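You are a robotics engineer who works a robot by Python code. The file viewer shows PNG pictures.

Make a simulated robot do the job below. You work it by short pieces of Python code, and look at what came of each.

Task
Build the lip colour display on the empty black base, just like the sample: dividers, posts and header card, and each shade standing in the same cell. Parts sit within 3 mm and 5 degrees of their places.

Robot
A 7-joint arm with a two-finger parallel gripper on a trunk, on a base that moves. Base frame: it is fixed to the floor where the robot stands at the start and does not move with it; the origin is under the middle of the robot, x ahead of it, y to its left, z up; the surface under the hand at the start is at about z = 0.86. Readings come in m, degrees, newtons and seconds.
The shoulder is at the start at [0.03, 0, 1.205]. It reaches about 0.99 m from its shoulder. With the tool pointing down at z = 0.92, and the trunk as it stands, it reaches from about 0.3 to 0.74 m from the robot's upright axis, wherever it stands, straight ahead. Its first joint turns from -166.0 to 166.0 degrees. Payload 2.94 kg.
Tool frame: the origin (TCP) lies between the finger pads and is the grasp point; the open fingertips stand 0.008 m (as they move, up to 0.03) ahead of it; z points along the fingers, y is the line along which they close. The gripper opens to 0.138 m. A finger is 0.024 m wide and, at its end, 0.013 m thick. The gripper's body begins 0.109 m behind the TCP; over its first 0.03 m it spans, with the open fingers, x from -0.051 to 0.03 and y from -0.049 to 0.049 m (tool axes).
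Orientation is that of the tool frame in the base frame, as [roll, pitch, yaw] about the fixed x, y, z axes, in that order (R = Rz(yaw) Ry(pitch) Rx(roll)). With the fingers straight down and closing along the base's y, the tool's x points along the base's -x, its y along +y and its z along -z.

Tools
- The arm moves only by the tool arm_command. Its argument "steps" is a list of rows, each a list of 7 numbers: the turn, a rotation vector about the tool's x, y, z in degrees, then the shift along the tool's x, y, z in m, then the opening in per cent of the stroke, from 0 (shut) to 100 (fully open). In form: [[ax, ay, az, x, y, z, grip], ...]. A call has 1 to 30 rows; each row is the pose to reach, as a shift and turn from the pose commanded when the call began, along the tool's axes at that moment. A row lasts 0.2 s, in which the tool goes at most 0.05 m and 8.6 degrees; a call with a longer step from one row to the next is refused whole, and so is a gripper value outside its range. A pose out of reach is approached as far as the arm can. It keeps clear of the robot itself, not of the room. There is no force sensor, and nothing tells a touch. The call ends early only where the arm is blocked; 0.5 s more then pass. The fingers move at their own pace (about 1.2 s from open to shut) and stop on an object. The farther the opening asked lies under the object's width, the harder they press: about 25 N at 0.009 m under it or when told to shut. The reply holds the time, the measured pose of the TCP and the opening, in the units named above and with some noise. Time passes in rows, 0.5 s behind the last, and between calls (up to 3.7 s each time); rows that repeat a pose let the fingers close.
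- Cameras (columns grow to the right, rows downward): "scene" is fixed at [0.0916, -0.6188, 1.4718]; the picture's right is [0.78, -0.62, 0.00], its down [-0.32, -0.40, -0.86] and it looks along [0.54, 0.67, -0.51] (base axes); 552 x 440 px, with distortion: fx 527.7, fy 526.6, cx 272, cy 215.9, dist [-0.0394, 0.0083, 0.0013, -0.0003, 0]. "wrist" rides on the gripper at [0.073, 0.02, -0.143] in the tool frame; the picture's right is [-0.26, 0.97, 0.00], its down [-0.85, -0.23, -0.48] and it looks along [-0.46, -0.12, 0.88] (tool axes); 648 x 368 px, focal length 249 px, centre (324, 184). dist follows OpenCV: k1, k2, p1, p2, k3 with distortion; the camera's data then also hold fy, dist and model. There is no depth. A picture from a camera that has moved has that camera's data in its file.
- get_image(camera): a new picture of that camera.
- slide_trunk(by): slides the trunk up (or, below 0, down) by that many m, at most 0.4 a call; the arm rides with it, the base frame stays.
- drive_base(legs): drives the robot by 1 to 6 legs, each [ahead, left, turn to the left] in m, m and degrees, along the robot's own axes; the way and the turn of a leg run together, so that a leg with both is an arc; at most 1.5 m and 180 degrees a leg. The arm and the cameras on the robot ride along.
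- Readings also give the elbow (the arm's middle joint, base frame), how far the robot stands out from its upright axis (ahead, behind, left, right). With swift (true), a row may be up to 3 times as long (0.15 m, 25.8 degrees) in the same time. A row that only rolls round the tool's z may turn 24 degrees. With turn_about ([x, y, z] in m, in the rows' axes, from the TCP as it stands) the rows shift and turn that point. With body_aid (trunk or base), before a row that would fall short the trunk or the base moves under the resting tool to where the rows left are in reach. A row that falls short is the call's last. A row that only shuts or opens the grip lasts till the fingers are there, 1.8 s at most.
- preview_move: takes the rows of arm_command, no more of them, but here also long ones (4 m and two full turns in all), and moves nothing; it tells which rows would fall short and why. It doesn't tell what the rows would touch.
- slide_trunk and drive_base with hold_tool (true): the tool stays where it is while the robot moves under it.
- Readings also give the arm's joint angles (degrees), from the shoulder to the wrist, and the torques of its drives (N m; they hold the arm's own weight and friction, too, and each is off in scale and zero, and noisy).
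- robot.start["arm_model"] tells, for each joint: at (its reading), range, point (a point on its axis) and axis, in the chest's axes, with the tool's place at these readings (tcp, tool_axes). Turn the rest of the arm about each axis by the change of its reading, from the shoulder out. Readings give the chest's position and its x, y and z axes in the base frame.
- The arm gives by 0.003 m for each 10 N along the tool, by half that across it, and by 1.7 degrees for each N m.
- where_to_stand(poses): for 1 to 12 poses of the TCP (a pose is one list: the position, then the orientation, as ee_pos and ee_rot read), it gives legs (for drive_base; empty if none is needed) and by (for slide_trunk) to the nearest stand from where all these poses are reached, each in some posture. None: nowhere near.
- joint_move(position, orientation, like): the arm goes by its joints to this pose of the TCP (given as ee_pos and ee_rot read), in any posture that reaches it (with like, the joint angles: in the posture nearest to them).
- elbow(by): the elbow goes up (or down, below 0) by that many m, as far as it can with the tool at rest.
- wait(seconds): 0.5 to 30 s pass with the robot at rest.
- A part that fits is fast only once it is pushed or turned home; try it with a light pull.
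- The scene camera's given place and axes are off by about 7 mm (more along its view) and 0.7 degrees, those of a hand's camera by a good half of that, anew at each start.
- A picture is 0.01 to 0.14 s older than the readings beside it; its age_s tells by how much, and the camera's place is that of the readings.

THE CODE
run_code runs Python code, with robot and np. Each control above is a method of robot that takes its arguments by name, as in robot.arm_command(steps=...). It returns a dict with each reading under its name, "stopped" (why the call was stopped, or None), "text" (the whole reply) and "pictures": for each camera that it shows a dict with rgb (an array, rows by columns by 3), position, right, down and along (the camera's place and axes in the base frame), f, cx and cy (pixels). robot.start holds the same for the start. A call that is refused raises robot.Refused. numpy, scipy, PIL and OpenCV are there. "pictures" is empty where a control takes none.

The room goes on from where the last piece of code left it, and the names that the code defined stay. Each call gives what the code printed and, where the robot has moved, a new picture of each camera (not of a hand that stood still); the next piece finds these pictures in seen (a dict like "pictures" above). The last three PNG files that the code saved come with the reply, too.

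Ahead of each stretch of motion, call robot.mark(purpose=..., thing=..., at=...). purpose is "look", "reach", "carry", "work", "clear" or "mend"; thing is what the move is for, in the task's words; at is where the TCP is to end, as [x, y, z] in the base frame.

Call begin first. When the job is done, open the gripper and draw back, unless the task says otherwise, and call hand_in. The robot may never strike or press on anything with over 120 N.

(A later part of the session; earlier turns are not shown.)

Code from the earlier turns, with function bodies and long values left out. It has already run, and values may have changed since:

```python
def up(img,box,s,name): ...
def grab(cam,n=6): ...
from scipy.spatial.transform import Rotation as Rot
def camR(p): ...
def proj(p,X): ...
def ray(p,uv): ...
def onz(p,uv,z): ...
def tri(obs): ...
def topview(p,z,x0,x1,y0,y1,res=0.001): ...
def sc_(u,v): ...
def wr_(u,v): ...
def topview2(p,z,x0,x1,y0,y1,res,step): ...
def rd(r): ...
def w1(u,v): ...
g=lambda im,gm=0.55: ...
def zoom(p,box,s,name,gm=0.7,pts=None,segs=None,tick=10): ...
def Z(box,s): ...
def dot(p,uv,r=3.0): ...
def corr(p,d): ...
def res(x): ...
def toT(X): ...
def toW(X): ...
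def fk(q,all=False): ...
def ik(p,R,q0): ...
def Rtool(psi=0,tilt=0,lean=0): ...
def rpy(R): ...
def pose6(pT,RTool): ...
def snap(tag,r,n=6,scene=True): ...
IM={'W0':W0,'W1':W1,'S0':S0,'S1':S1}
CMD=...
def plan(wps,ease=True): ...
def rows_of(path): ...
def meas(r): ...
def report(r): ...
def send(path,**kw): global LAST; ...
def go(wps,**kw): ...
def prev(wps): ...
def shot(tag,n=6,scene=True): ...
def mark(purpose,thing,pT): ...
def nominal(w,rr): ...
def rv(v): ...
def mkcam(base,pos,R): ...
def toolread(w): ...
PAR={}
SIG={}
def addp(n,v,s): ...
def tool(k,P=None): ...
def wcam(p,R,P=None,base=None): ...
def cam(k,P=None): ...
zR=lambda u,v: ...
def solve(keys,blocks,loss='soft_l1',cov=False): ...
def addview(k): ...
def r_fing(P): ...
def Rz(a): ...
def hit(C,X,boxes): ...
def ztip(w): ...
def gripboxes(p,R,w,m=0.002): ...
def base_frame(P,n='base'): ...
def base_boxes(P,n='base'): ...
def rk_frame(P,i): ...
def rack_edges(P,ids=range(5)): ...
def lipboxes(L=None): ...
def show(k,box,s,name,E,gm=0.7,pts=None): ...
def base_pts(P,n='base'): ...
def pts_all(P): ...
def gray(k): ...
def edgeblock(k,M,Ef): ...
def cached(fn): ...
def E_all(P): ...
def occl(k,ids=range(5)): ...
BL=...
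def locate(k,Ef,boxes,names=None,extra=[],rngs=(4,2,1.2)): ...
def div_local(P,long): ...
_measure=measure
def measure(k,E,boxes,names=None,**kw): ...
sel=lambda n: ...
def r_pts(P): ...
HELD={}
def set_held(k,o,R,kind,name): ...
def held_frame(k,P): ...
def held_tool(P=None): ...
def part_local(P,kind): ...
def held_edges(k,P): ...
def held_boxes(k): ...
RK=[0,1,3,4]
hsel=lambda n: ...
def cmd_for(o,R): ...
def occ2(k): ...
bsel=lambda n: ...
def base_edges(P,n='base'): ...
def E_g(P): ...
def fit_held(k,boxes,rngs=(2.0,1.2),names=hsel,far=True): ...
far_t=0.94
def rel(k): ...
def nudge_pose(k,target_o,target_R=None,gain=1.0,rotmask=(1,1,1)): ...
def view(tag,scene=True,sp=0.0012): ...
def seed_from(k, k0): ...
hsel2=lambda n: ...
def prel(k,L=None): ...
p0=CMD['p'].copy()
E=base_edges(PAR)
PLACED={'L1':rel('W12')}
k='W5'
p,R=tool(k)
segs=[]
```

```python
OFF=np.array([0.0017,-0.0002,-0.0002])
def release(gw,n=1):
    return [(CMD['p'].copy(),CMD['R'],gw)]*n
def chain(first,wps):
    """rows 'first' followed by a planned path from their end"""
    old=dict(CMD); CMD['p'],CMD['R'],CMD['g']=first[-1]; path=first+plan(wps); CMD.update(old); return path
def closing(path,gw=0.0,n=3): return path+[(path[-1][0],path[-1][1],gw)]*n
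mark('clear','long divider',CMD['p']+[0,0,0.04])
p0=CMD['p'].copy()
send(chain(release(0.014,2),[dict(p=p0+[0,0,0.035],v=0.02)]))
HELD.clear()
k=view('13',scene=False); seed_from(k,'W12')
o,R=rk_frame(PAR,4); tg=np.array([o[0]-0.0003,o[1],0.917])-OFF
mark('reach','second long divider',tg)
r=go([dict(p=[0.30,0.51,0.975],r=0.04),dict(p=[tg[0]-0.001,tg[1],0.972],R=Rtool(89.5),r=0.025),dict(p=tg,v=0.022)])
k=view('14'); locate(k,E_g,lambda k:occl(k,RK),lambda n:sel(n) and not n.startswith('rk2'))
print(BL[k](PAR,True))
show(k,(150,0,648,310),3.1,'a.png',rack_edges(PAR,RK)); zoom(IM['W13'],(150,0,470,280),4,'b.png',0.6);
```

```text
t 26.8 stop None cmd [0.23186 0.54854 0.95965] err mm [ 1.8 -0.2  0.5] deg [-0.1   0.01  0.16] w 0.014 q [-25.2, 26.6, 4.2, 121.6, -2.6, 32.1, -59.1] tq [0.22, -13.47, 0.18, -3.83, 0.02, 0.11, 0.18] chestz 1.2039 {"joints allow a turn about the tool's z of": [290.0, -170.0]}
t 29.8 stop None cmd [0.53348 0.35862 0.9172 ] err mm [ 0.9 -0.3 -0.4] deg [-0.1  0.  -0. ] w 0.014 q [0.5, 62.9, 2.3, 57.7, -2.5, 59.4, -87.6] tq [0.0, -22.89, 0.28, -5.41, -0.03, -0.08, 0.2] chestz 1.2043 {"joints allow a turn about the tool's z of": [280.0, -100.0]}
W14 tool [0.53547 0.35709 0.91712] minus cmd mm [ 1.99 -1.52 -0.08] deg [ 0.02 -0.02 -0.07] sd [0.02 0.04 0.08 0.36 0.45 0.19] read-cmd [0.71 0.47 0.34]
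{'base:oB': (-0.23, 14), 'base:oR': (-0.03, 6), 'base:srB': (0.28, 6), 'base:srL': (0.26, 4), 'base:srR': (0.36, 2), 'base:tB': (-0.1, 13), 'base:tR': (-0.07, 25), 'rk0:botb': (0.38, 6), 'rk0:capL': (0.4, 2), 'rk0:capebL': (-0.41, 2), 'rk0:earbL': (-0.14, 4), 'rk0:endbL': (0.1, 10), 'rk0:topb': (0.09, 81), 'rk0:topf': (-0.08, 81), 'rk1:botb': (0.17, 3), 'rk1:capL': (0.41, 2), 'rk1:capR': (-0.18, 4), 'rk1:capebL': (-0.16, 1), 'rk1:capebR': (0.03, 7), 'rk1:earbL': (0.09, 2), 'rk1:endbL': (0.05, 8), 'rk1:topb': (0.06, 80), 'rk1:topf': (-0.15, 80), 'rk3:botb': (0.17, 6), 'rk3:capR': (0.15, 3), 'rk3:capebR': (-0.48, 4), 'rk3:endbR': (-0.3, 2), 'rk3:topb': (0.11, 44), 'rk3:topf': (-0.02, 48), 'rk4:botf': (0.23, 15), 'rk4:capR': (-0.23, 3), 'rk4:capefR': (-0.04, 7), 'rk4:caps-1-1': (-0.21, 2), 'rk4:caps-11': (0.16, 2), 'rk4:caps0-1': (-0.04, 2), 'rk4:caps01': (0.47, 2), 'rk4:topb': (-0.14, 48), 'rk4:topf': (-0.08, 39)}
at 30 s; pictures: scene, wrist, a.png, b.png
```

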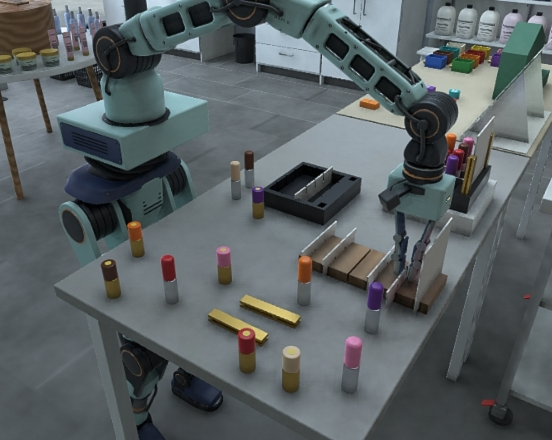

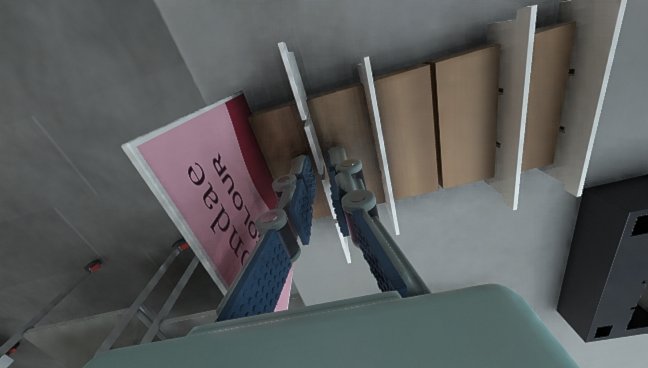

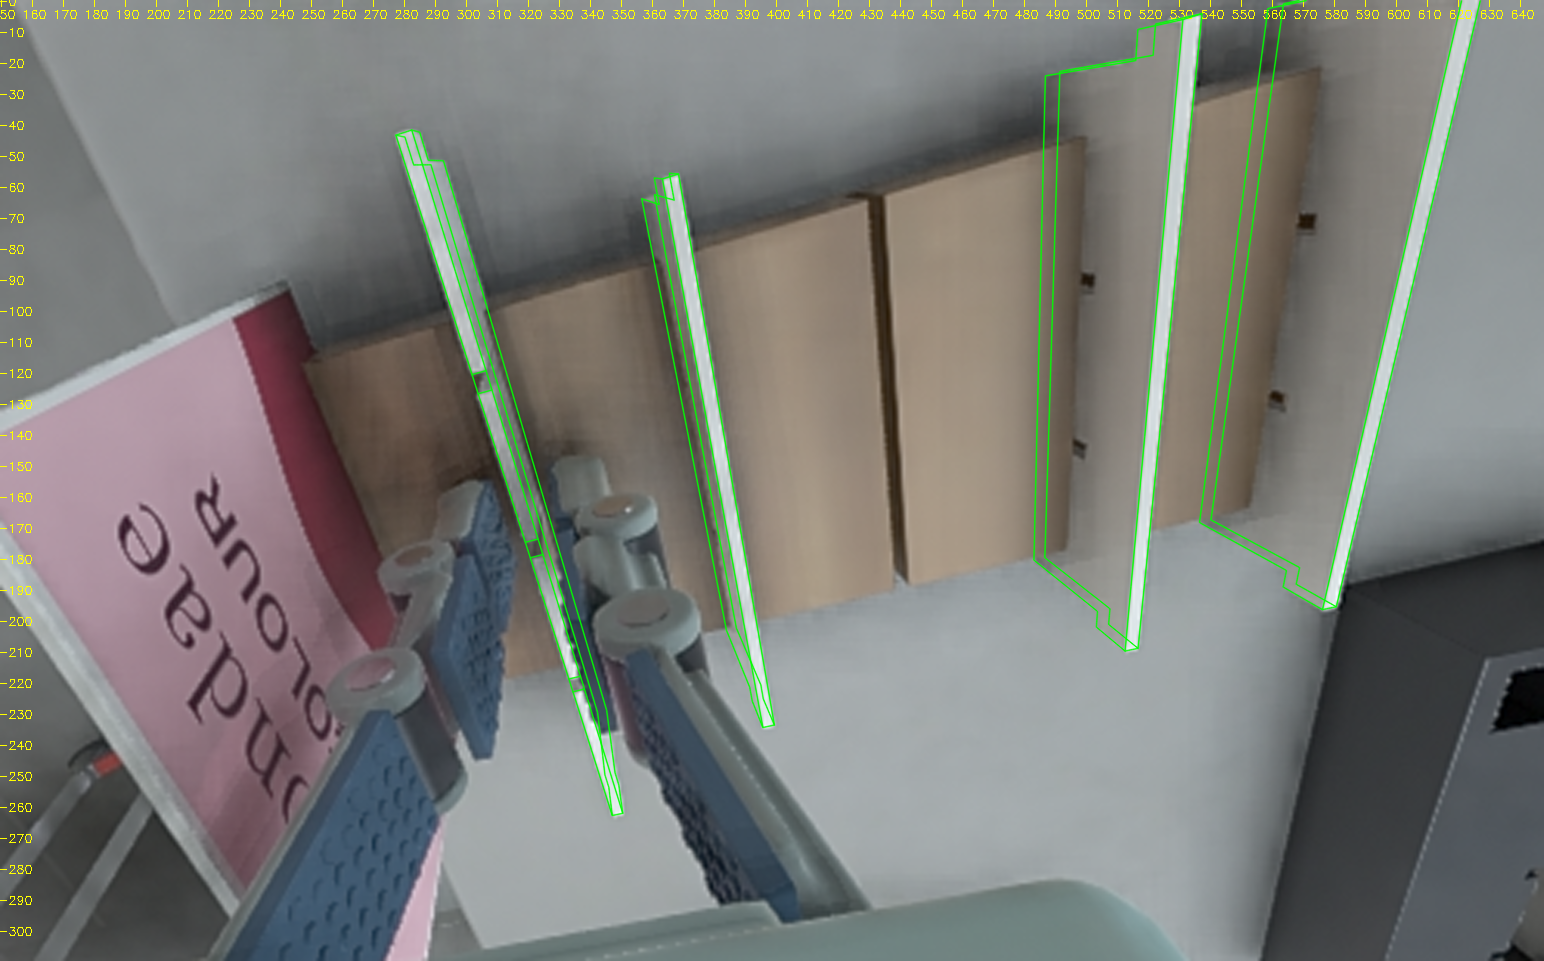

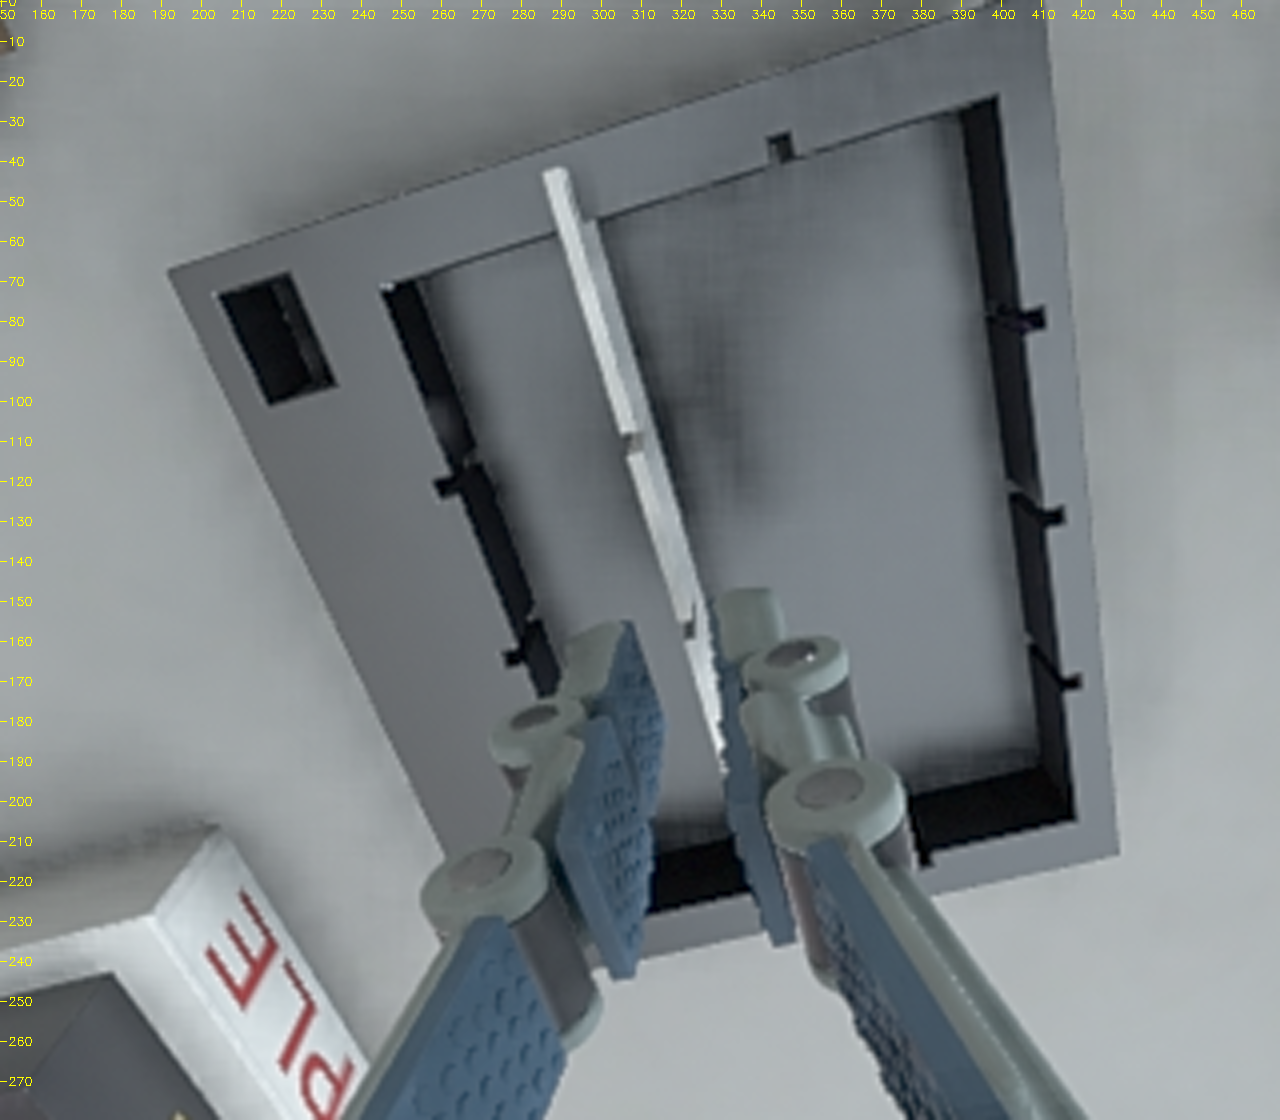

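```python
locate('W14',E_g,lambda k:occl(k,RK),lambda n:sel(n) and not n.startswith('rk2'),extra=['rk4'],rngs=(1.2,))
set_held('W14',*rk_frame(PAR,4),'long','rk4'); RK=[0,1,3]
HELD['R']=HELD['R']; print(held_tool())
# on closing the plate lines up with the pads, as the first one did
h1=(np.array([0,-0.0001,0]),)
HELD['o'][1]=0.0001; HELD['R']=rv([0.000,0,0.003])@rv([0,Rot.from_matrix(HELD['R']@np.array([[0,-1,0],[-1,0,0],[0,0,-1.]]).T).as_rotvec()[1],0])@np.array([[0,-1,0],[-1,0,0],[0,0,-1.]])
SIG['held'][1][:]=[0.0005,0.0015,0.0005,0.01,0.006,0.02]; print(held_tool())
send(closing([(CMD['p'].copy(),CMD['R'],0.006)]))
bo,bR=base_frame(PAR); pt,Rt=cmd_for(bo+bR@[-0.02,0,0.0035],bR); pt=pt-OFF; print(pt,Rot.from_matrix(Rt@Rtool(90).T).as_rotvec(degrees=True))
mark('carry','second long divider',pt-[0,0,0.032])
p0=CMD['p'].copy()
r=go([dict(p=p0+[0,0,0.028],v=0.014,r=0),dict(p=p0+[-0.002,0,0.075],v=0.03,r=0.02),dict(p=[0.25,0.545,0.99],R=Rt,r=0.04),dict(p=pt+[0,0,0.028],r=0.015),dict(p=pt,v=0.012)])
def placed_boxes():
    bo,bR=base_frame(PAR); B=[]
    for n,(o,R) in PLACED.items(): B+=[(bo+bR@o,bR@R,np.array(lo)-0.0004,np.array(hi)+0.0004) for lo,hi in part_local(PAR,{'L':'long','S':'short','P':'post','C':'card'}[n[0]])[1]]
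    return B
def occ2(k): return occl(k,RK)+(held_boxes(k) if HELD else [])+placed_boxes()
k=view('15'); PAR['v'+k][:3]=CMD['p']+OFF-IM[k]['t0'][0]; locate(k,base_edges,occ2,bsel); M=fit_held(k,occ2(k),names=hsel2); prel(k)
E=base_edges(PAR); E.update(held_edges(k,PAR))
show(k,(130,0,450,290),4,'a.png',E,gm=0.6);
```

```text
W14 tool [0.53548 0.35704 0.91706] minus cmd mm [ 2.   -1.58 -0.14] deg [ 0.02  0.01 -0.08] sd [0.03 0.06 0.1  0.39 0.5  0.25] read-cmd [0.71 0.47 0.34]
(array([-0.00125,  0.00027,  0.05327]), array([[-0.0038 , -0.99999, -0.0003 ],
       [-0.99999,  0.0038 ,  0.00299],
       [-0.00299,  0.00031, -1.     ]]))
(array([-0.00125,  0.0001 ,  0.05327]), array([[ 0.003  , -1.     , -0.00031],
       [-1.     , -0.003  , -0.     ],
       [ 0.     ,  0.00031, -1.     ]]))
t 30.9 stop None cmd [0.53348 0.35862 0.9172 ] err mm [ 0.8 -0.4 -0.5] deg [-0.1  0.1 -0. ] w 0.0032 q [0.5, 62.9, 2.3, 57.7, -2.5, 59.5, -87.6] tq [0.32, -22.68, 0.4, -6.22, -0.01, -0.14, 0.21] chestz 1.2042 {"joints allow a turn about the tool's z of": [280.0, -100.0]}
[0.19149 0.54804 0.95709] [0.01771 0.00001 0.3986 ]
t 34.4 stop None cmd [0.19149 0.54804 0.95709] err mm [-0.6 -0.1 -0.4] deg [0.08 0.3  0.  ] w 0.0027 q [-29.3, 23.5, 3.2, 128.5, -2.5, 28.3, -56.0] tq [0.71, -13.35, 0.05, -2.69, -0.02, -0.01, 0.14] chestz 1.2044 {"joints allow a turn about the tool's z of": [290.0, -170.0]}
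W15 tool [0.19265 0.54882 0.9567 ] minus cmd mm [ 1.16  0.78 -0.39] deg [-0.09  0.13  0.01] sd [0.06 0.06 0.08 0.78 0.79 0.36] read-cmd [ 0.76 -0.15 -0.83]
held [ 0.051   -0.07442 -0.13799  4.42148 -1.75532 -5.44945] sd [0.10708 0.09441 0.20335 2.51096 2.45786 0.77294] {'held:botf': (-0.01, 4), 'held:capL': (0.0, 2), 'held:capR': (-0.01, 3), 'held:caps-1-1': (-0.18, 2), 'held:caps-11': (0.21, 2), 'held:topb': (-0.09, 45), 'held:topf': (0.34, 8)}
bottom centre [-20.58   0.85   3.45] rot [ 0.02 -0.12  0.32] ends [-20.12 -81.33   3.42] [-21.04  83.02   3.47]
at 34 s; pictures: scene, wrist, a.png
```

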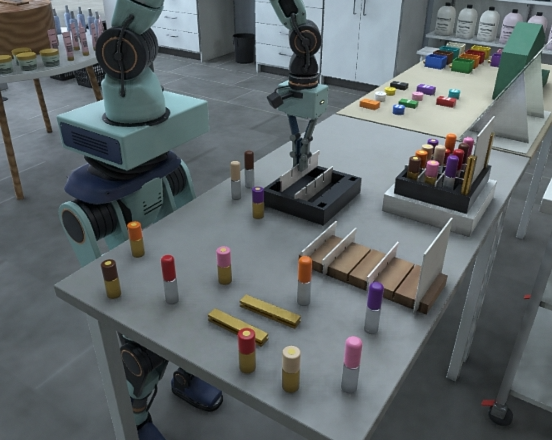

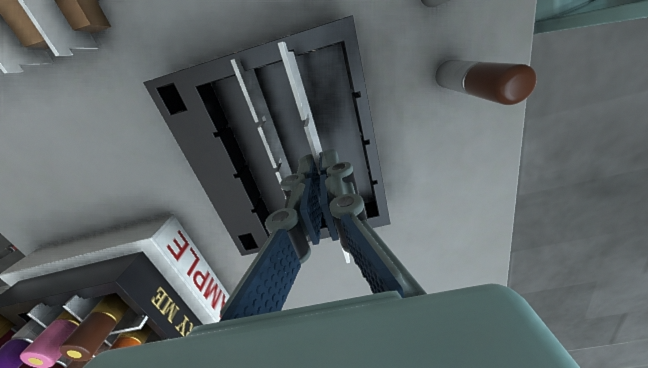

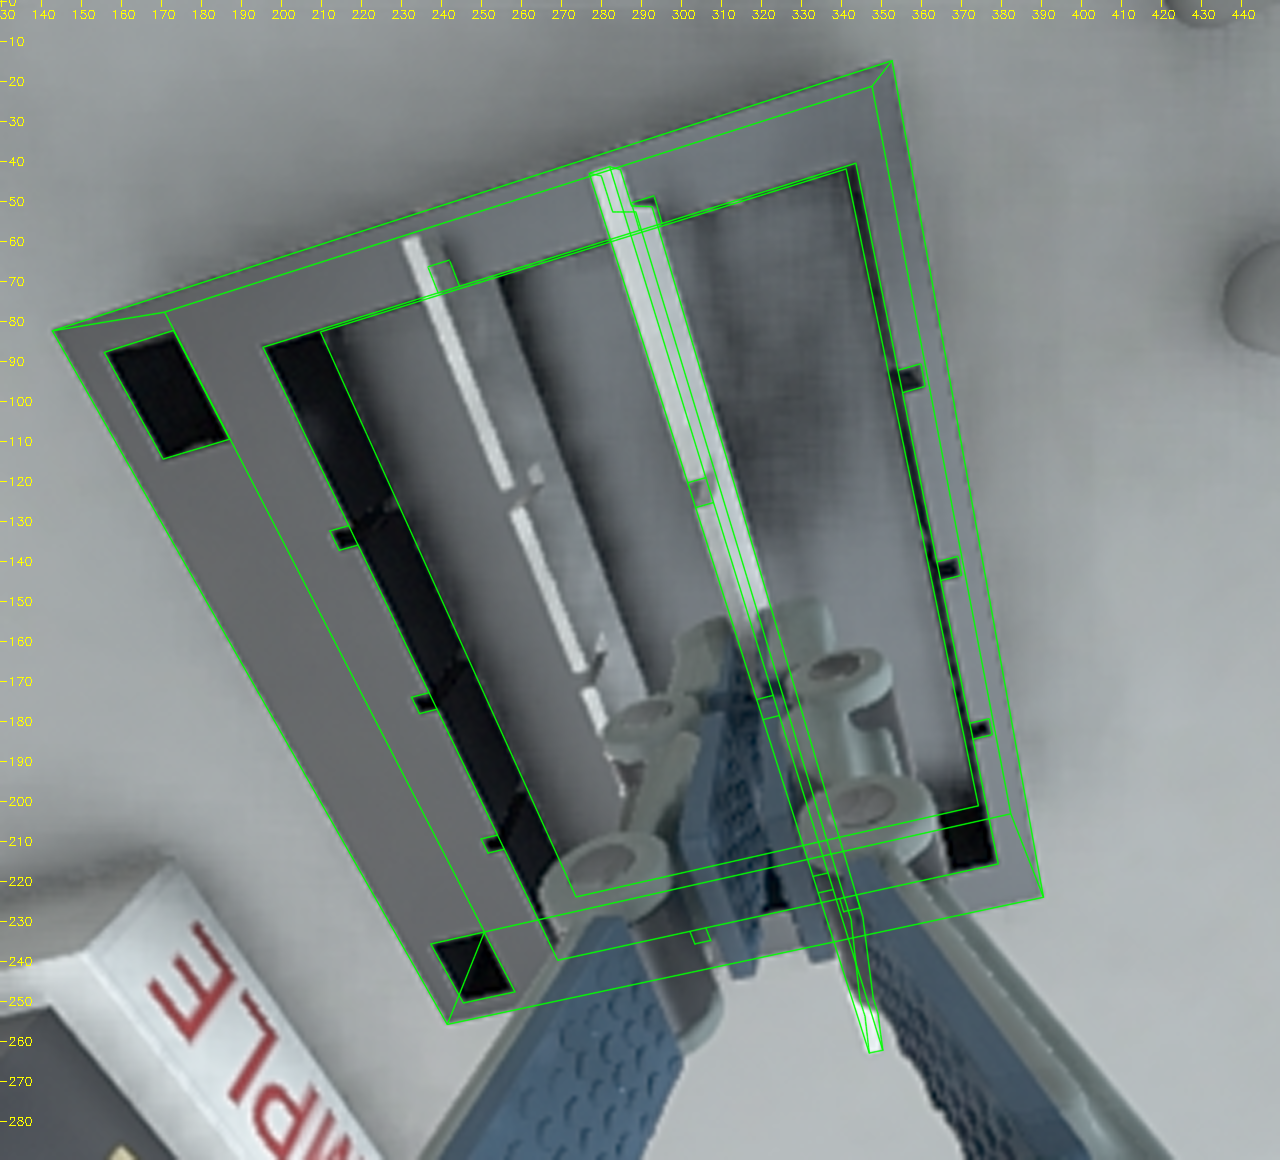

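```python
def fit_held(k,rngs=(2.0,1.2),names=hsel2,far=True,verbose=False):
    for rg in rngs:
        E=held_edges(k,PAR); M=measure(k,E,occ2(k),names=names,rng=rg)
        if far:
            M=M+_measure(k,E,[],names=lambda n:n=='held:capL',rng=rg,trim=0.9,step=0.7)+[m for m in _measure(k,E,[],names=lambda n:n in('held:topb','held:topf'),rng=min(rg,1.2),step=1.5) if m[1]>far_t]
        b=edgeblock(k,M,lambda P:held_edges(k,P)); sd=solve(['held'],[b],loss='cauchy')
    print('held',np.round(PAR['held']*1000,2),b(PAR,True) if verbose else ''); return M
M=fit_held('W15',verbose=True); prel('W15')
p,R=nudge_pose('W15',[-0.02005,-0.00025,0.0015],np.eye(3),rotmask=(0,0,1)); print((p-CMD['p'])*1000)
r=send([(p,R,0)])
k=view('16',scene=False); seed_from(k,'W15'); locate(k,base_edges,occ2,bsel,rngs=(2.5,1.2)); prel(k)
```

```text
held [ 0.06  0.06 -0.17  1.29 -1.44 -4.66] {'held:botf': (-0.0, 33), 'held:capL': (0.01, 2), 'held:capR': (-0.01, 3), 'held:capefR': (0.07, 7), 'held:caps-1-1': (-0.19, 2), 'held:caps-11': (0.19, 2), 'held:topb': (-0.13, 45), 'held:topf': (0.4, 8)}
bottom centre [-20.71   0.83   3.48] rot [-0.    0.06  0.27] ends [-20.32 -81.34   3.48] [-21.11  83.01   3.47]
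[ 0.66212 -1.08246 -1.9775 ]
t 34.9 stop None cmd [0.19216 0.54696 0.95511] err mm [ 0.5 -0.6 -0.9] deg [0.08 0.3  0.28] w 0.0027 q [-29.1, 23.7, 3.2, 128.5, -2.6, 28.0, -56.2] tq [0.27, -12.83, 0.11, -2.67, -0.08, -0.02, 0.24] chestz 1.2044 {"joints allow a turn about the tool's z of": [290.0, -170.0]}
W16 tool [0.19318 0.54719 0.95434] minus cmd mm [ 1.03  0.23 -0.78] deg [0.   0.11 0.33] sd [0.07 0.06 0.09 0.8  0.82 0.37] read-cmd [ 0.78  0.06 -0.61]
bottom centre [-20.17  -0.72   1.12] rot [0.08 0.03 0.33] ends [-19.71 -82.89   0.99] [-20.64  81.46   1.24]
at 35 s; pictures: scene, wrist
```

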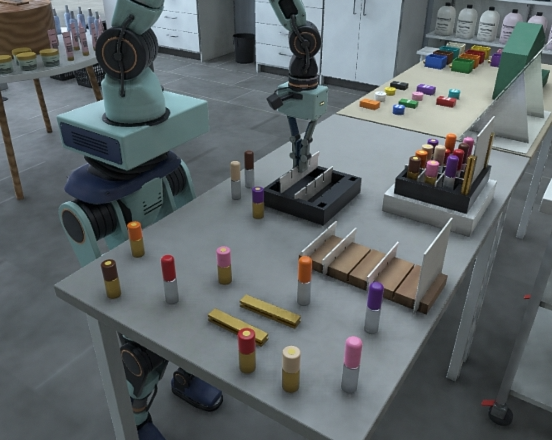

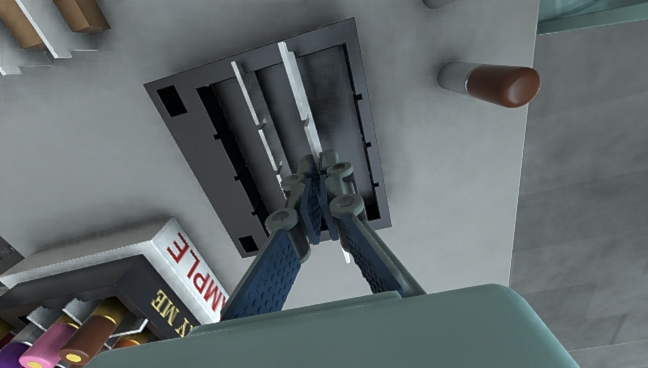

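```python
p,R=nudge_pose('W16',[-0.02015,-0.00025,0.0010],np.eye(3),rotmask=(0,0,0.9)); print((p-CMD['p'])*1000)
r=send([(p,R,0)])
k=view('17',scene=False); seed_from(k,'W16'); locate(k,base_edges,occ2,bsel,rngs=(2.5,1.2)); prel(k)
```

```text
[ 0.01691  0.4656  -0.11508]
t 35.5 stop None cmd [0.19217 0.54742 0.955  ] err mm [-0.1  0.7  0.7] deg [-0.12  0.3   0.07] w 0.0027 q [-29.3, 23.9, 3.1, 128.3, -2.5, 28.1, -55.7] tq [0.25, -12.8, -0.08, -2.65, -0.02, -0.06, 0.18] chestz 1.2044 {"joints allow a turn about the tool's z of": [290.0, -170.0]}
W17 tool [0.19409 0.54789 0.95397] minus cmd mm [ 1.92  0.47 -1.03] deg [-0.09  0.11  0.06] sd [0.06 0.06 0.09 0.8  0.82 0.37] read-cmd [ 1.48  0.35 -0.45]
bottom centre [-19.25  -0.1    0.75] rot [-0.    0.04 -0.24] ends [-19.6  -82.27   0.75] [-18.9   82.08   0.74]
at 35 s; pictures: scene, wrist
```

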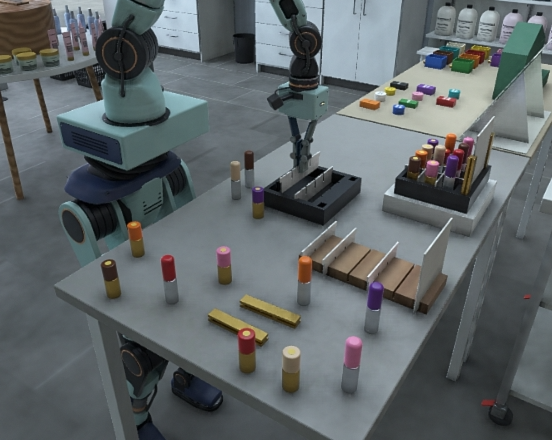

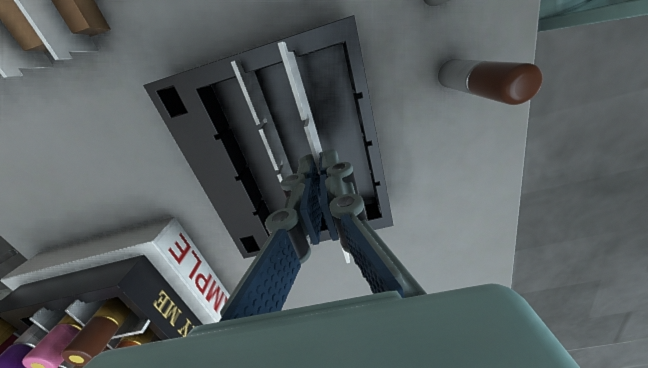

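```python
def meanoff(keys):
    D=[];A=[]
    for k in keys:
        p,R=tool(k); pc,Rc=IM[k]['cmd']; D.append(p-pc); A.append(Rot.from_matrix(R@Rc.T).as_rotvec())
    return np.mean(D,0),np.mean(A,0)
NEAR=['W7','W82','W9','W10','W15','W16','W17']
OFFB,ROFF=meanoff(NEAR); print(OFFB*1000,np.degrees(ROFF))
def aim(o_b,R_b=None,k=None):
    """command that puts the held frame at o_b (base frame); R_b None keeps the command's turn (actual turn from view k)"""
    bo,bR=base_frame(PAR); ho,hR=held_tool()
    if R_b is None: Rt=tool(k)[1]; Rc=CMD['R']
    else: Rt=bR@R_b@hR.T; Rc=rv(-ROFF)@Rt
    return bo+bR@np.array(o_b)-Rt@ho-OFFB,Rc
p1,R1=aim([-0.02005,-0.0002,0.0012],np.eye(3)); p2,_=aim([-0.02005,-0.0002,-0.0025],np.eye(3)); print((p1-CMD['p'])*1000)
r=send([(p1,R1,0),((p1+p2)/2,R1,0),(p2,R1,0)])
k=view('18',scene=False); PAR['v'+k][:3]=CMD['p']+OFFB-IM[k]['t0'][0]; locate(k,base_edges,occ2,bsel,rngs=(3.5,2,1.2)); M=fit_held(k); prel(k)
show(k,(260,20,370,80),12,'a.png',{},gm=0.6);
```

```text
[ 1.55607  0.1379  -0.54606] [-0.07122  0.09384  0.14444]
[-0.46359  0.21989 -0.02798]
t 36.2 stop None cmd [0.19171 0.54764 0.95127] err mm [0.7 0.2 2.1] deg [-0.31  0.22 -0.09] w 0.0027 q [-29.6, 24.2, 2.8, 128.3, -2.8, 27.9, -55.2] tq [0.5, -11.51, -0.52, -2.23, -0.1, -0.11, 0.19] chestz 1.2045 {"joints allow a turn about the tool's z of": [290.0, -170.0]}
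W18 tool [0.19316 0.54744 0.95211] minus cmd mm [ 1.45 -0.21  0.84] deg [-0.24  0.15 -0.13] sd [0.06 0.06 0.09 0.8  0.79 0.37] read-cmd [0.96 0.83 1.6 ]
held [ 0.18  0.09 -0.33  0.86  0.19 -4.24] 
bottom centre [-20.24  -0.81  -0.96] rot [-0.26  0.08 -0.3 ] ends [-20.67 -82.98  -0.59] [-19.81  81.37  -1.32]
at 36 s; pictures: scene, wrist, a.png
```

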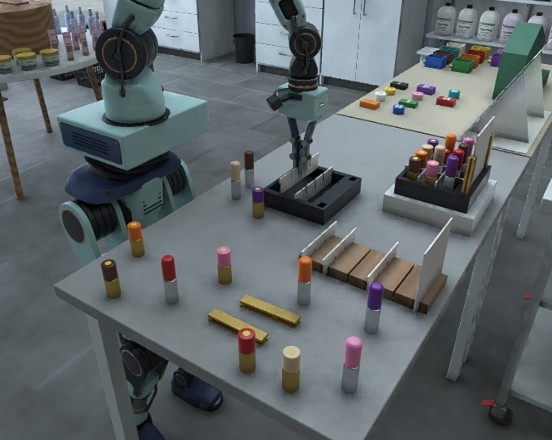

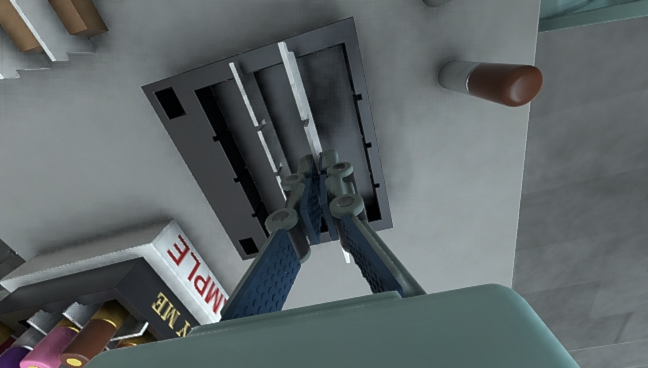

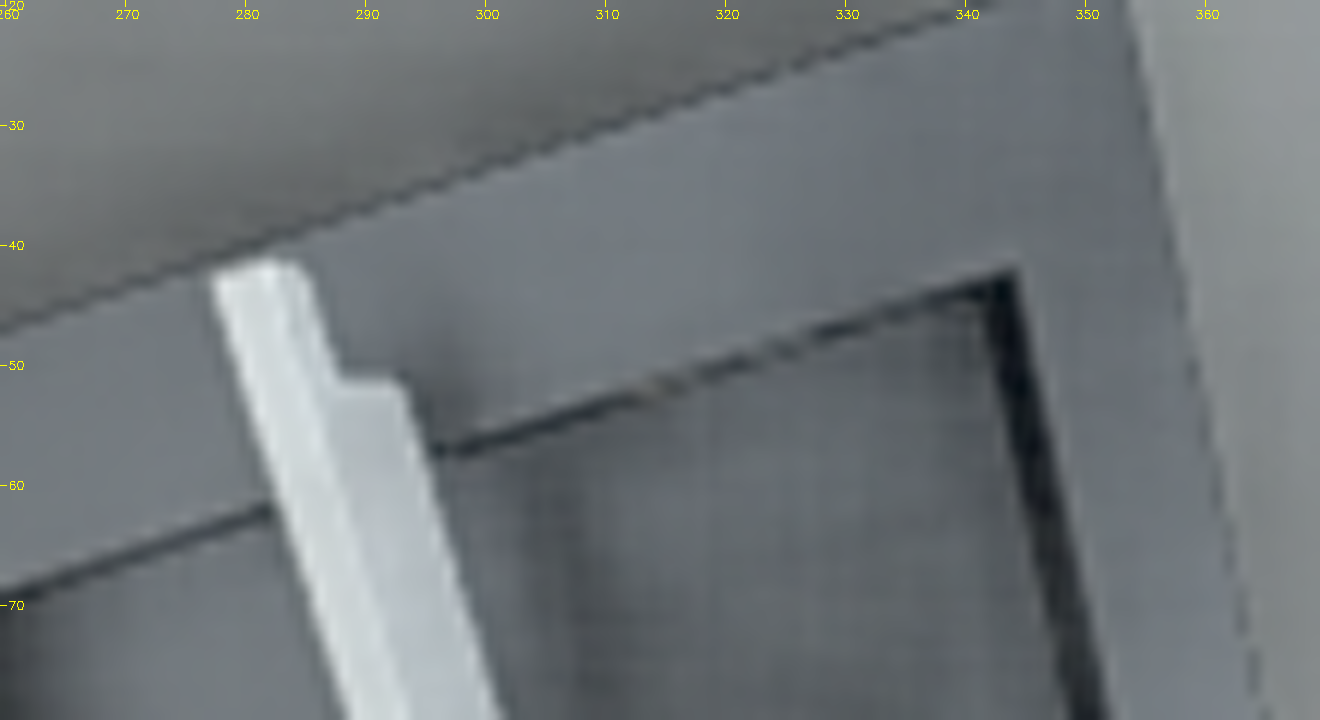

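```python
ALLV=['W3','W4','W5','W6','W7','W82','W14','W15','W16','W17']
ROFF=meanoff(ALLV)[1]; print(np.degrees(ROFF))
pc,Rc=aim([-0.02005,-0.0002,-0.0025],np.eye(3)); Rc=rv([0,0,np.radians(0.2)])@CMD['R']; print((pc-CMD['p'])*1000)
r=send([(pc+[0.0003,0.0004,0.0008],Rc,0),(pc+[0.0008,0.0007,0.0005],Rc,0),(pc+[0.0002,0.0002,-0.0005],Rc,0),(pc+[0,0,-0.002],Rc,0)])
k=view('19',scene=False); PAR['v'+k][:3]=CMD['p']+OFFB-IM[k]['t0'][0]; locate(k,base_edges,occ2,bsel,rngs=(3.5,2,1.2)); M=fit_held(k); prel(k)
show(k,(260,20,370,80),12,'a.png',{},gm=0.6);
```

```text
[0.0089 0.0367 0.0421]
[ 0.00964  0.02632 -0.16314]
t 37.3 stop None cmd [0.19172 0.54767 0.94911] err mm [ 1.3 -0.1  1.5] deg [-0.51  0.22 -0.39] w 0.0027 q [-29.8, 24.6, 2.8, 128.2, -2.9, 27.6, -55.1] tq [0.61, -11.77, -0.52, -2.39, -0.08, -0.02, 0.16] chestz 1.2044 {"joints allow a turn about the tool's z of": [290.0, -170.0]}
W19 tool [0.19332 0.5478  0.95019] minus cmd mm [1.6  0.13 1.08] deg [-0.32  0.11 -0.26] sd [0.06 0.06 0.09 0.8  0.8  0.37] read-cmd [0.9  0.82 0.42]
held [ 0.47  0.13 -0.12 -1.6  16.08 -5.14] 
bottom centre [-20.08  -0.81  -3.09] rot [-1.25  0.19 -0.18] ends [-20.34 -82.97  -1.3 ] [-19.83  81.35  -4.88]
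at 37 s; pictures: scene, wrist, a.png
```

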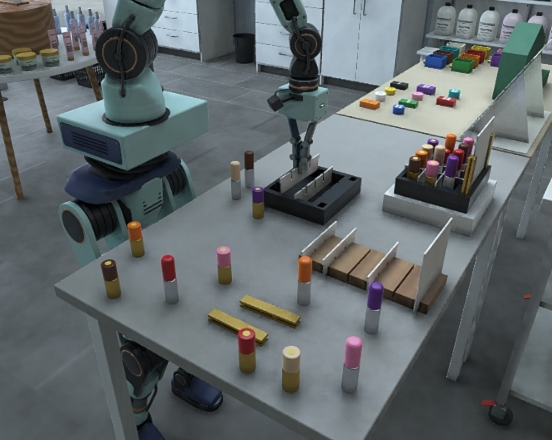

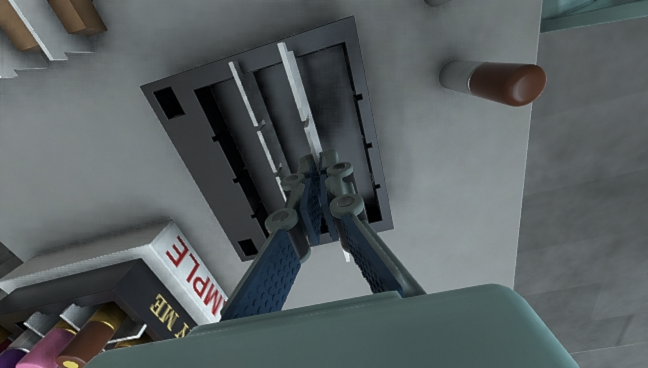

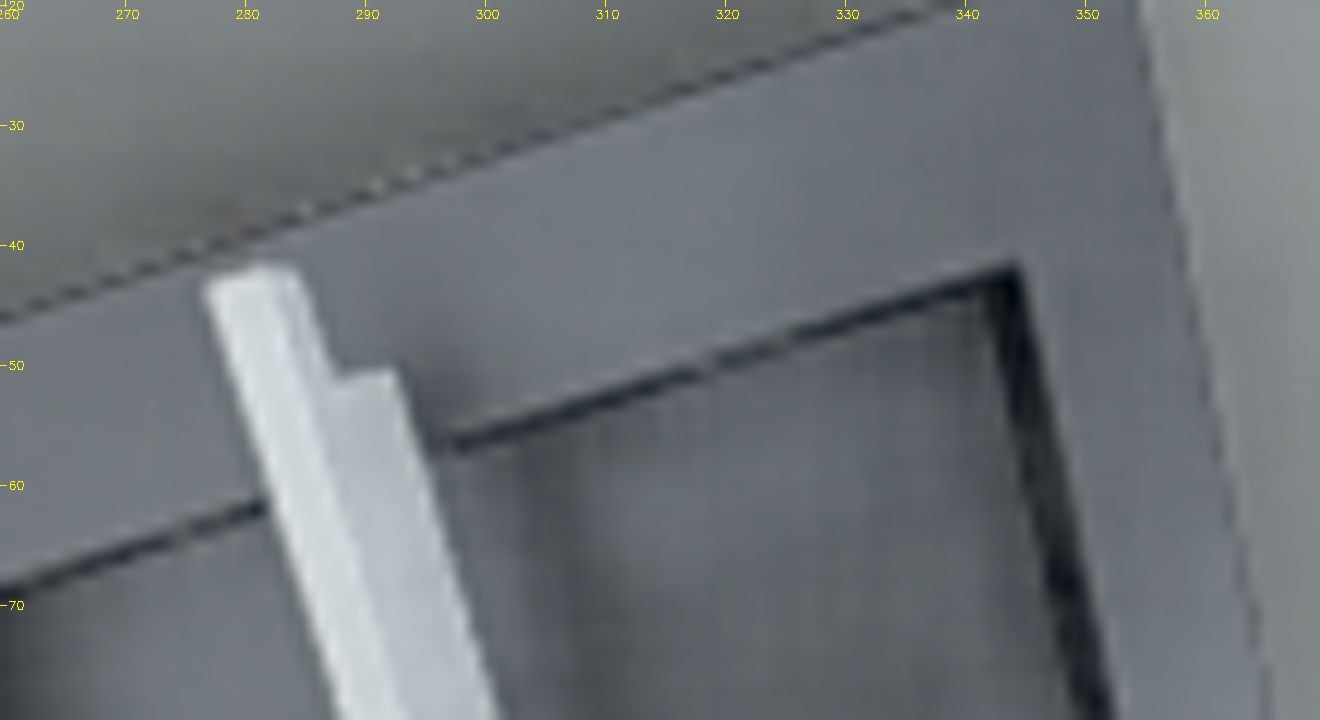

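```python
mark('mend','second long divider',CMD['p'])
o,R=rel('W19')
# level by 0.9 deg about a; keep yaw command
Rc=rv([np.radians(0.9),0,0])@CMD['R']
Rt=rv([np.radians(0.9+0.25),0,np.radians(0.1)])@tool('W19')[1]
bo,bR=base_frame(PAR); ho,hR=held_tool()
f=lambda ob: bo+bR@np.array(ob)-Rt@ho-OFFB
print((f([-0.02,0.0003,-0.001])-CMD['p'])*1000)
r=send([(f([-0.02,0.0002,-0.0008]),rv([np.radians(0.2),0,0])@CMD['R'],0),(f([-0.02,0.0006,-0.001]),Rc,0),(f([-0.02,0.0004,-0.0025]),Rc,0),(f([-0.02,0.0002,-0.0045]),Rc,0)])
k=view('20',scene=True); PAR['v'+k][:3]=CMD['p']+OFFB-IM[k]['t0'][0]; locate(k,base_edges,occ2,bsel,rngs=(3.5,2,1.2)); SIG['held'][1][4]=0.03; M=fit_held(k); prel(k)
show(k,(260,20,370,80),12,'a.png',{},gm=0.6);
```

```text
[0.12415 0.03596 3.69383]
t 38.4 stop None cmd [0.19184 0.54761 0.9493 ] err mm [1.  0.1 2.7] deg [-0.51 -0.18  0.01] w 0.0027 q [-28.6, 24.2, 3.5, 128.8, -2.3, 26.6, -56.5] tq [0.53, -11.47, -0.24, -2.44, 0.01, -0.29, 0.16] chestz 1.2045 {"joints allow a turn about the tool's z of": [290.0, -170.0]}
W20 tool [0.19373 0.54782 0.95046] minus cmd mm [1.88 0.22 1.16] deg [-0.39 -0.11  0.15] sd [0.06 0.06 0.08 0.79 0.79 0.36] read-cmd [2.33 0.59 0.39]
held [ 0.86  0.06 -0.2  -0.24 30.48 -5.33] 
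bottom centre [-19.41  -0.42  -2.73] rot [-1.25 -0.12  0.25] ends [-19.06 -82.58  -0.93] [-19.76  81.73  -4.52]
at 38 s; pictures: scene, wrist, a.png
```

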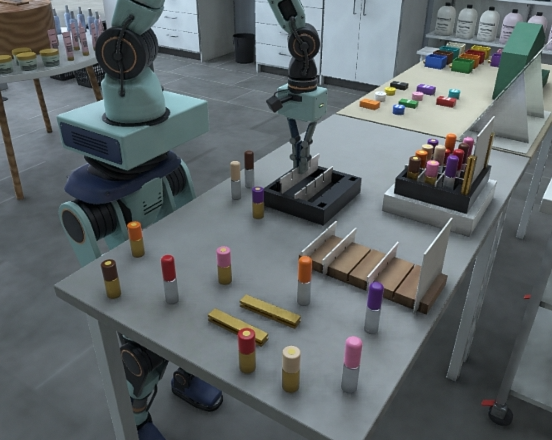

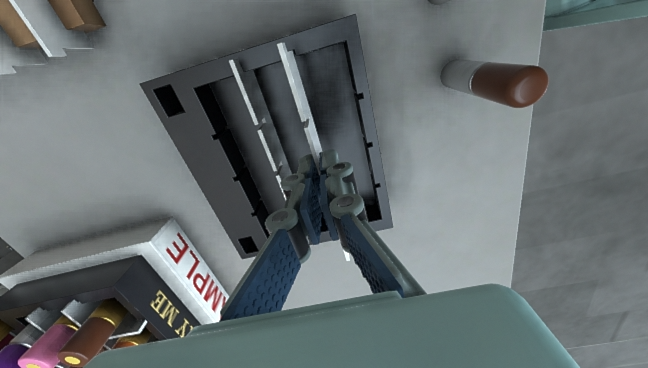

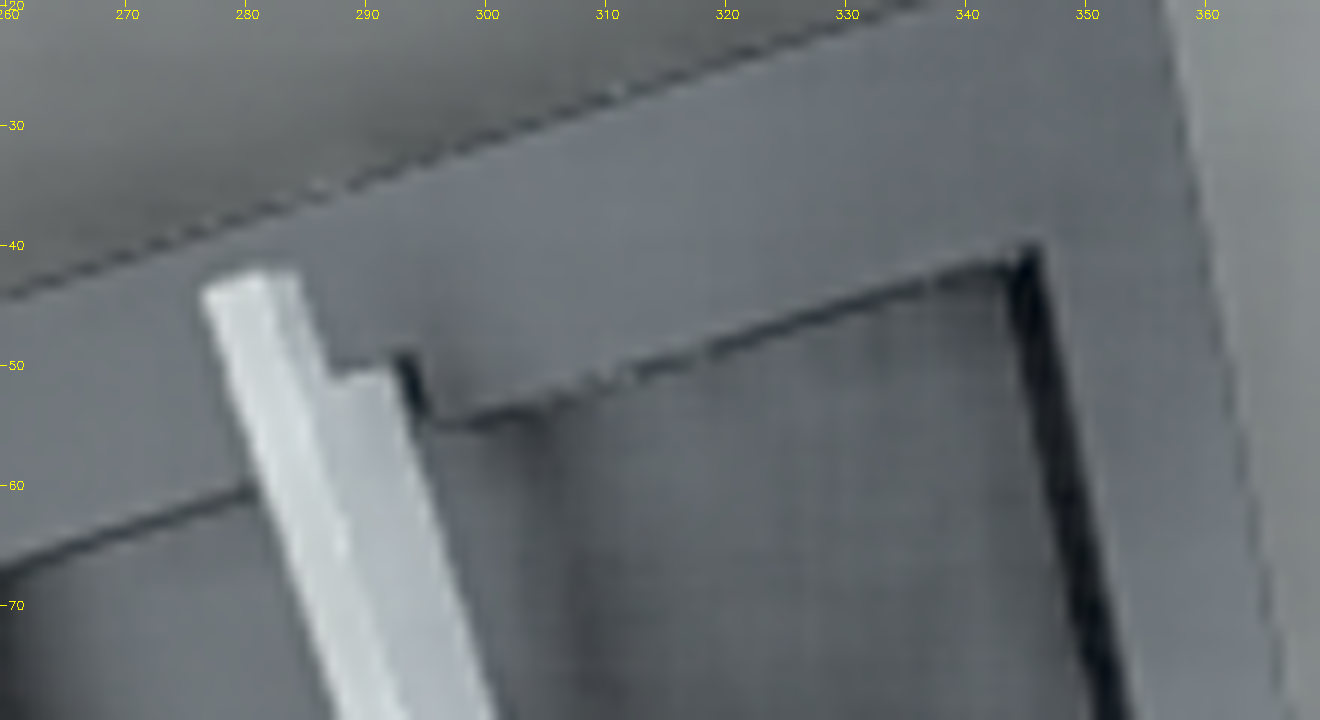

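```python
p0=CMD['p'].copy(); Rc=rv([0,0,np.radians(-0.15)])@CMD['R']
r=send([(p0+[-0.0002,0.0006,0.0003],Rc,0),(p0+[-0.0006,0.0008,0.0003],Rc,0),(p0+[-0.0010,0.0008,0.0003],Rc,0),(p0+[-0.0014,0.0008,0.0003],Rc,0),(p0+[-0.0005,0.0006,0.0],Rc,0)])
k=view('21',scene=False); PAR['v'+k][:3]=CMD['p']+OFFB-IM[k]['t0'][0]; locate(k,base_edges,occ2,bsel,rngs=(3.5,2,1.2)); M=fit_held(k); prel(k)
show(k,(260,20,370,80),12,'a.png',{},gm=0.6);
```

```text
t 39.7 stop None cmd [0.19134 0.54821 0.9493 ] err mm [0.3 0.3 0.2] deg [-0.01  0.02  0.26] w 0.0027 q [-28.2, 24.4, 3.8, 129.2, -2.0, 25.9, -56.8] tq [0.35, -12.53, 0.16, -2.63, 0.04, 0.0, 0.14] chestz 1.2044 {"joints allow a turn about the tool's z of": [290.0, -170.0]}
W21 tool [0.19248 0.54802 0.94827] minus cmd mm [ 1.13 -0.18 -1.03] deg [-0.07 -0.19  0.24] sd [0.06 0.06 0.08 0.78 0.78 0.36] read-cmd [ 1.17 -0.16 -0.14]
held [ 1.06  0.   -0.12  1.34 38.08 -4.38] 
bottom centre [-20.52  -0.11  -4.99] rot [-1.36 -0.29  0.12] ends [-20.35 -82.27  -3.04] [-20.69  82.04  -6.94]
at 40 s; pictures: scene, wrist, a.png
```

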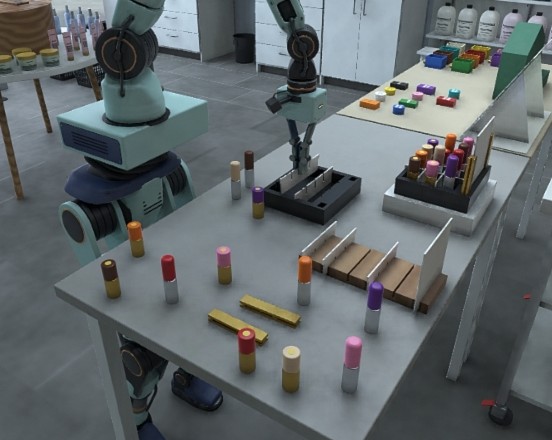

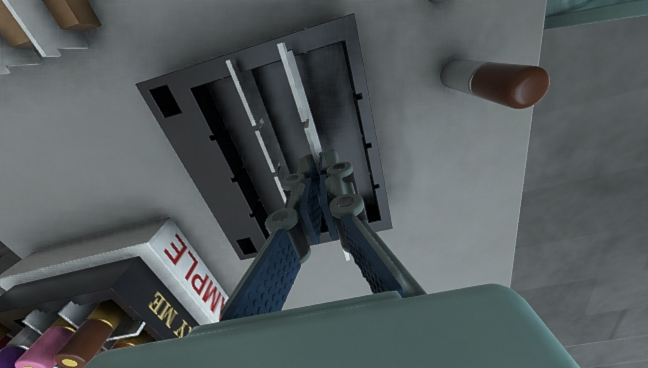

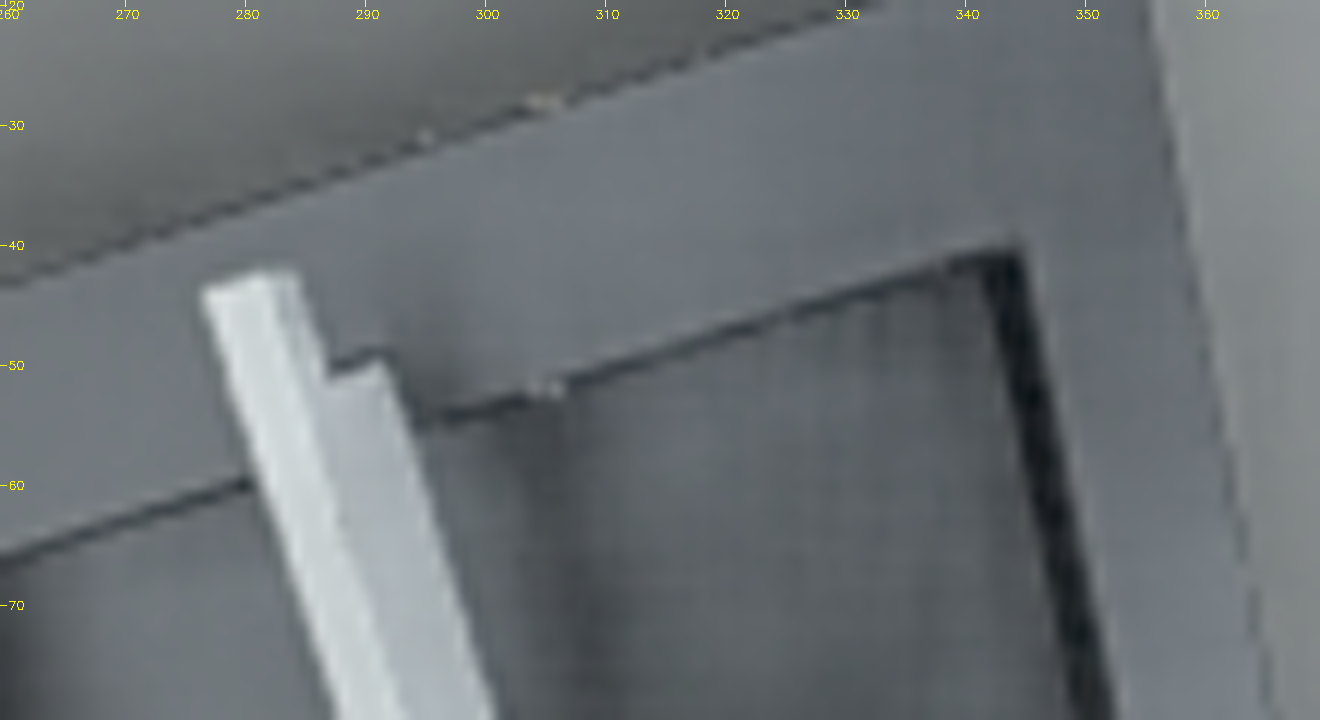

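```python
mark('carry','second long divider',CMD['p']-[0,0,0.024])
Rfix=rv([np.radians(1.3),0,np.radians(0.05)]); Rc=Rfix@CMD['R']; Rt=Rfix@tool('W21')[1]; ho,hR=held_tool()
f=lambda ob: bo+bR@np.array(ob)-Rt@ho-OFFB
r=go([dict(p=f([-0.0201,-0.0001,-0.009]),R=Rc,v=0.004,r=0),dict(p=f([-0.0201,-0.0002,-0.0288]),v=0.006)])
k=view('22',scene=True); PAR['v'+k][:3]=CMD['p']+OFFB-IM[k]['t0'][0]; locate(k,base_edges,occ2,bsel,rngs=(3.5,2,1.2)); M=fit_held(k); prel(k)
show(k,(130,0,450,290),4,'a.png',{},gm=0.6);
```

```text
t 41.2 stop None cmd [0.19135 0.5466  0.92497] err mm [ 0.3 -0.9  0.2] deg [-0.21 -0.08  0.11] w 0.0027 q [-26.3, 27.8, 4.9, 129.8, -1.2, 21.4, -58.6] tq [-0.02, -13.49, 0.06, -2.26, -0.06, -0.04, 0.17] chestz 1.2045 {"joints allow a turn about the tool's z of": [290.0, -170.0]}
W22 tool [0.19302 0.54678 0.92484] minus cmd mm [ 1.68  0.19 -0.13] deg [-0.14 -0.02  0.2 ] sd [0.04 0.04 0.07 0.73 0.7  0.33] read-cmd [ 1.22 -0.65  0.52]
held [ 1.08  0.01 -0.13  1.19 38.49 -4.63] 
bottom centre [-20.14  -0.23 -28.39] rot [-0.15 -0.12  0.15] ends [-19.92 -82.41 -28.17] [-20.36  81.94 -28.6 ]
at 41 s; pictures: scene, wrist, a.png
```

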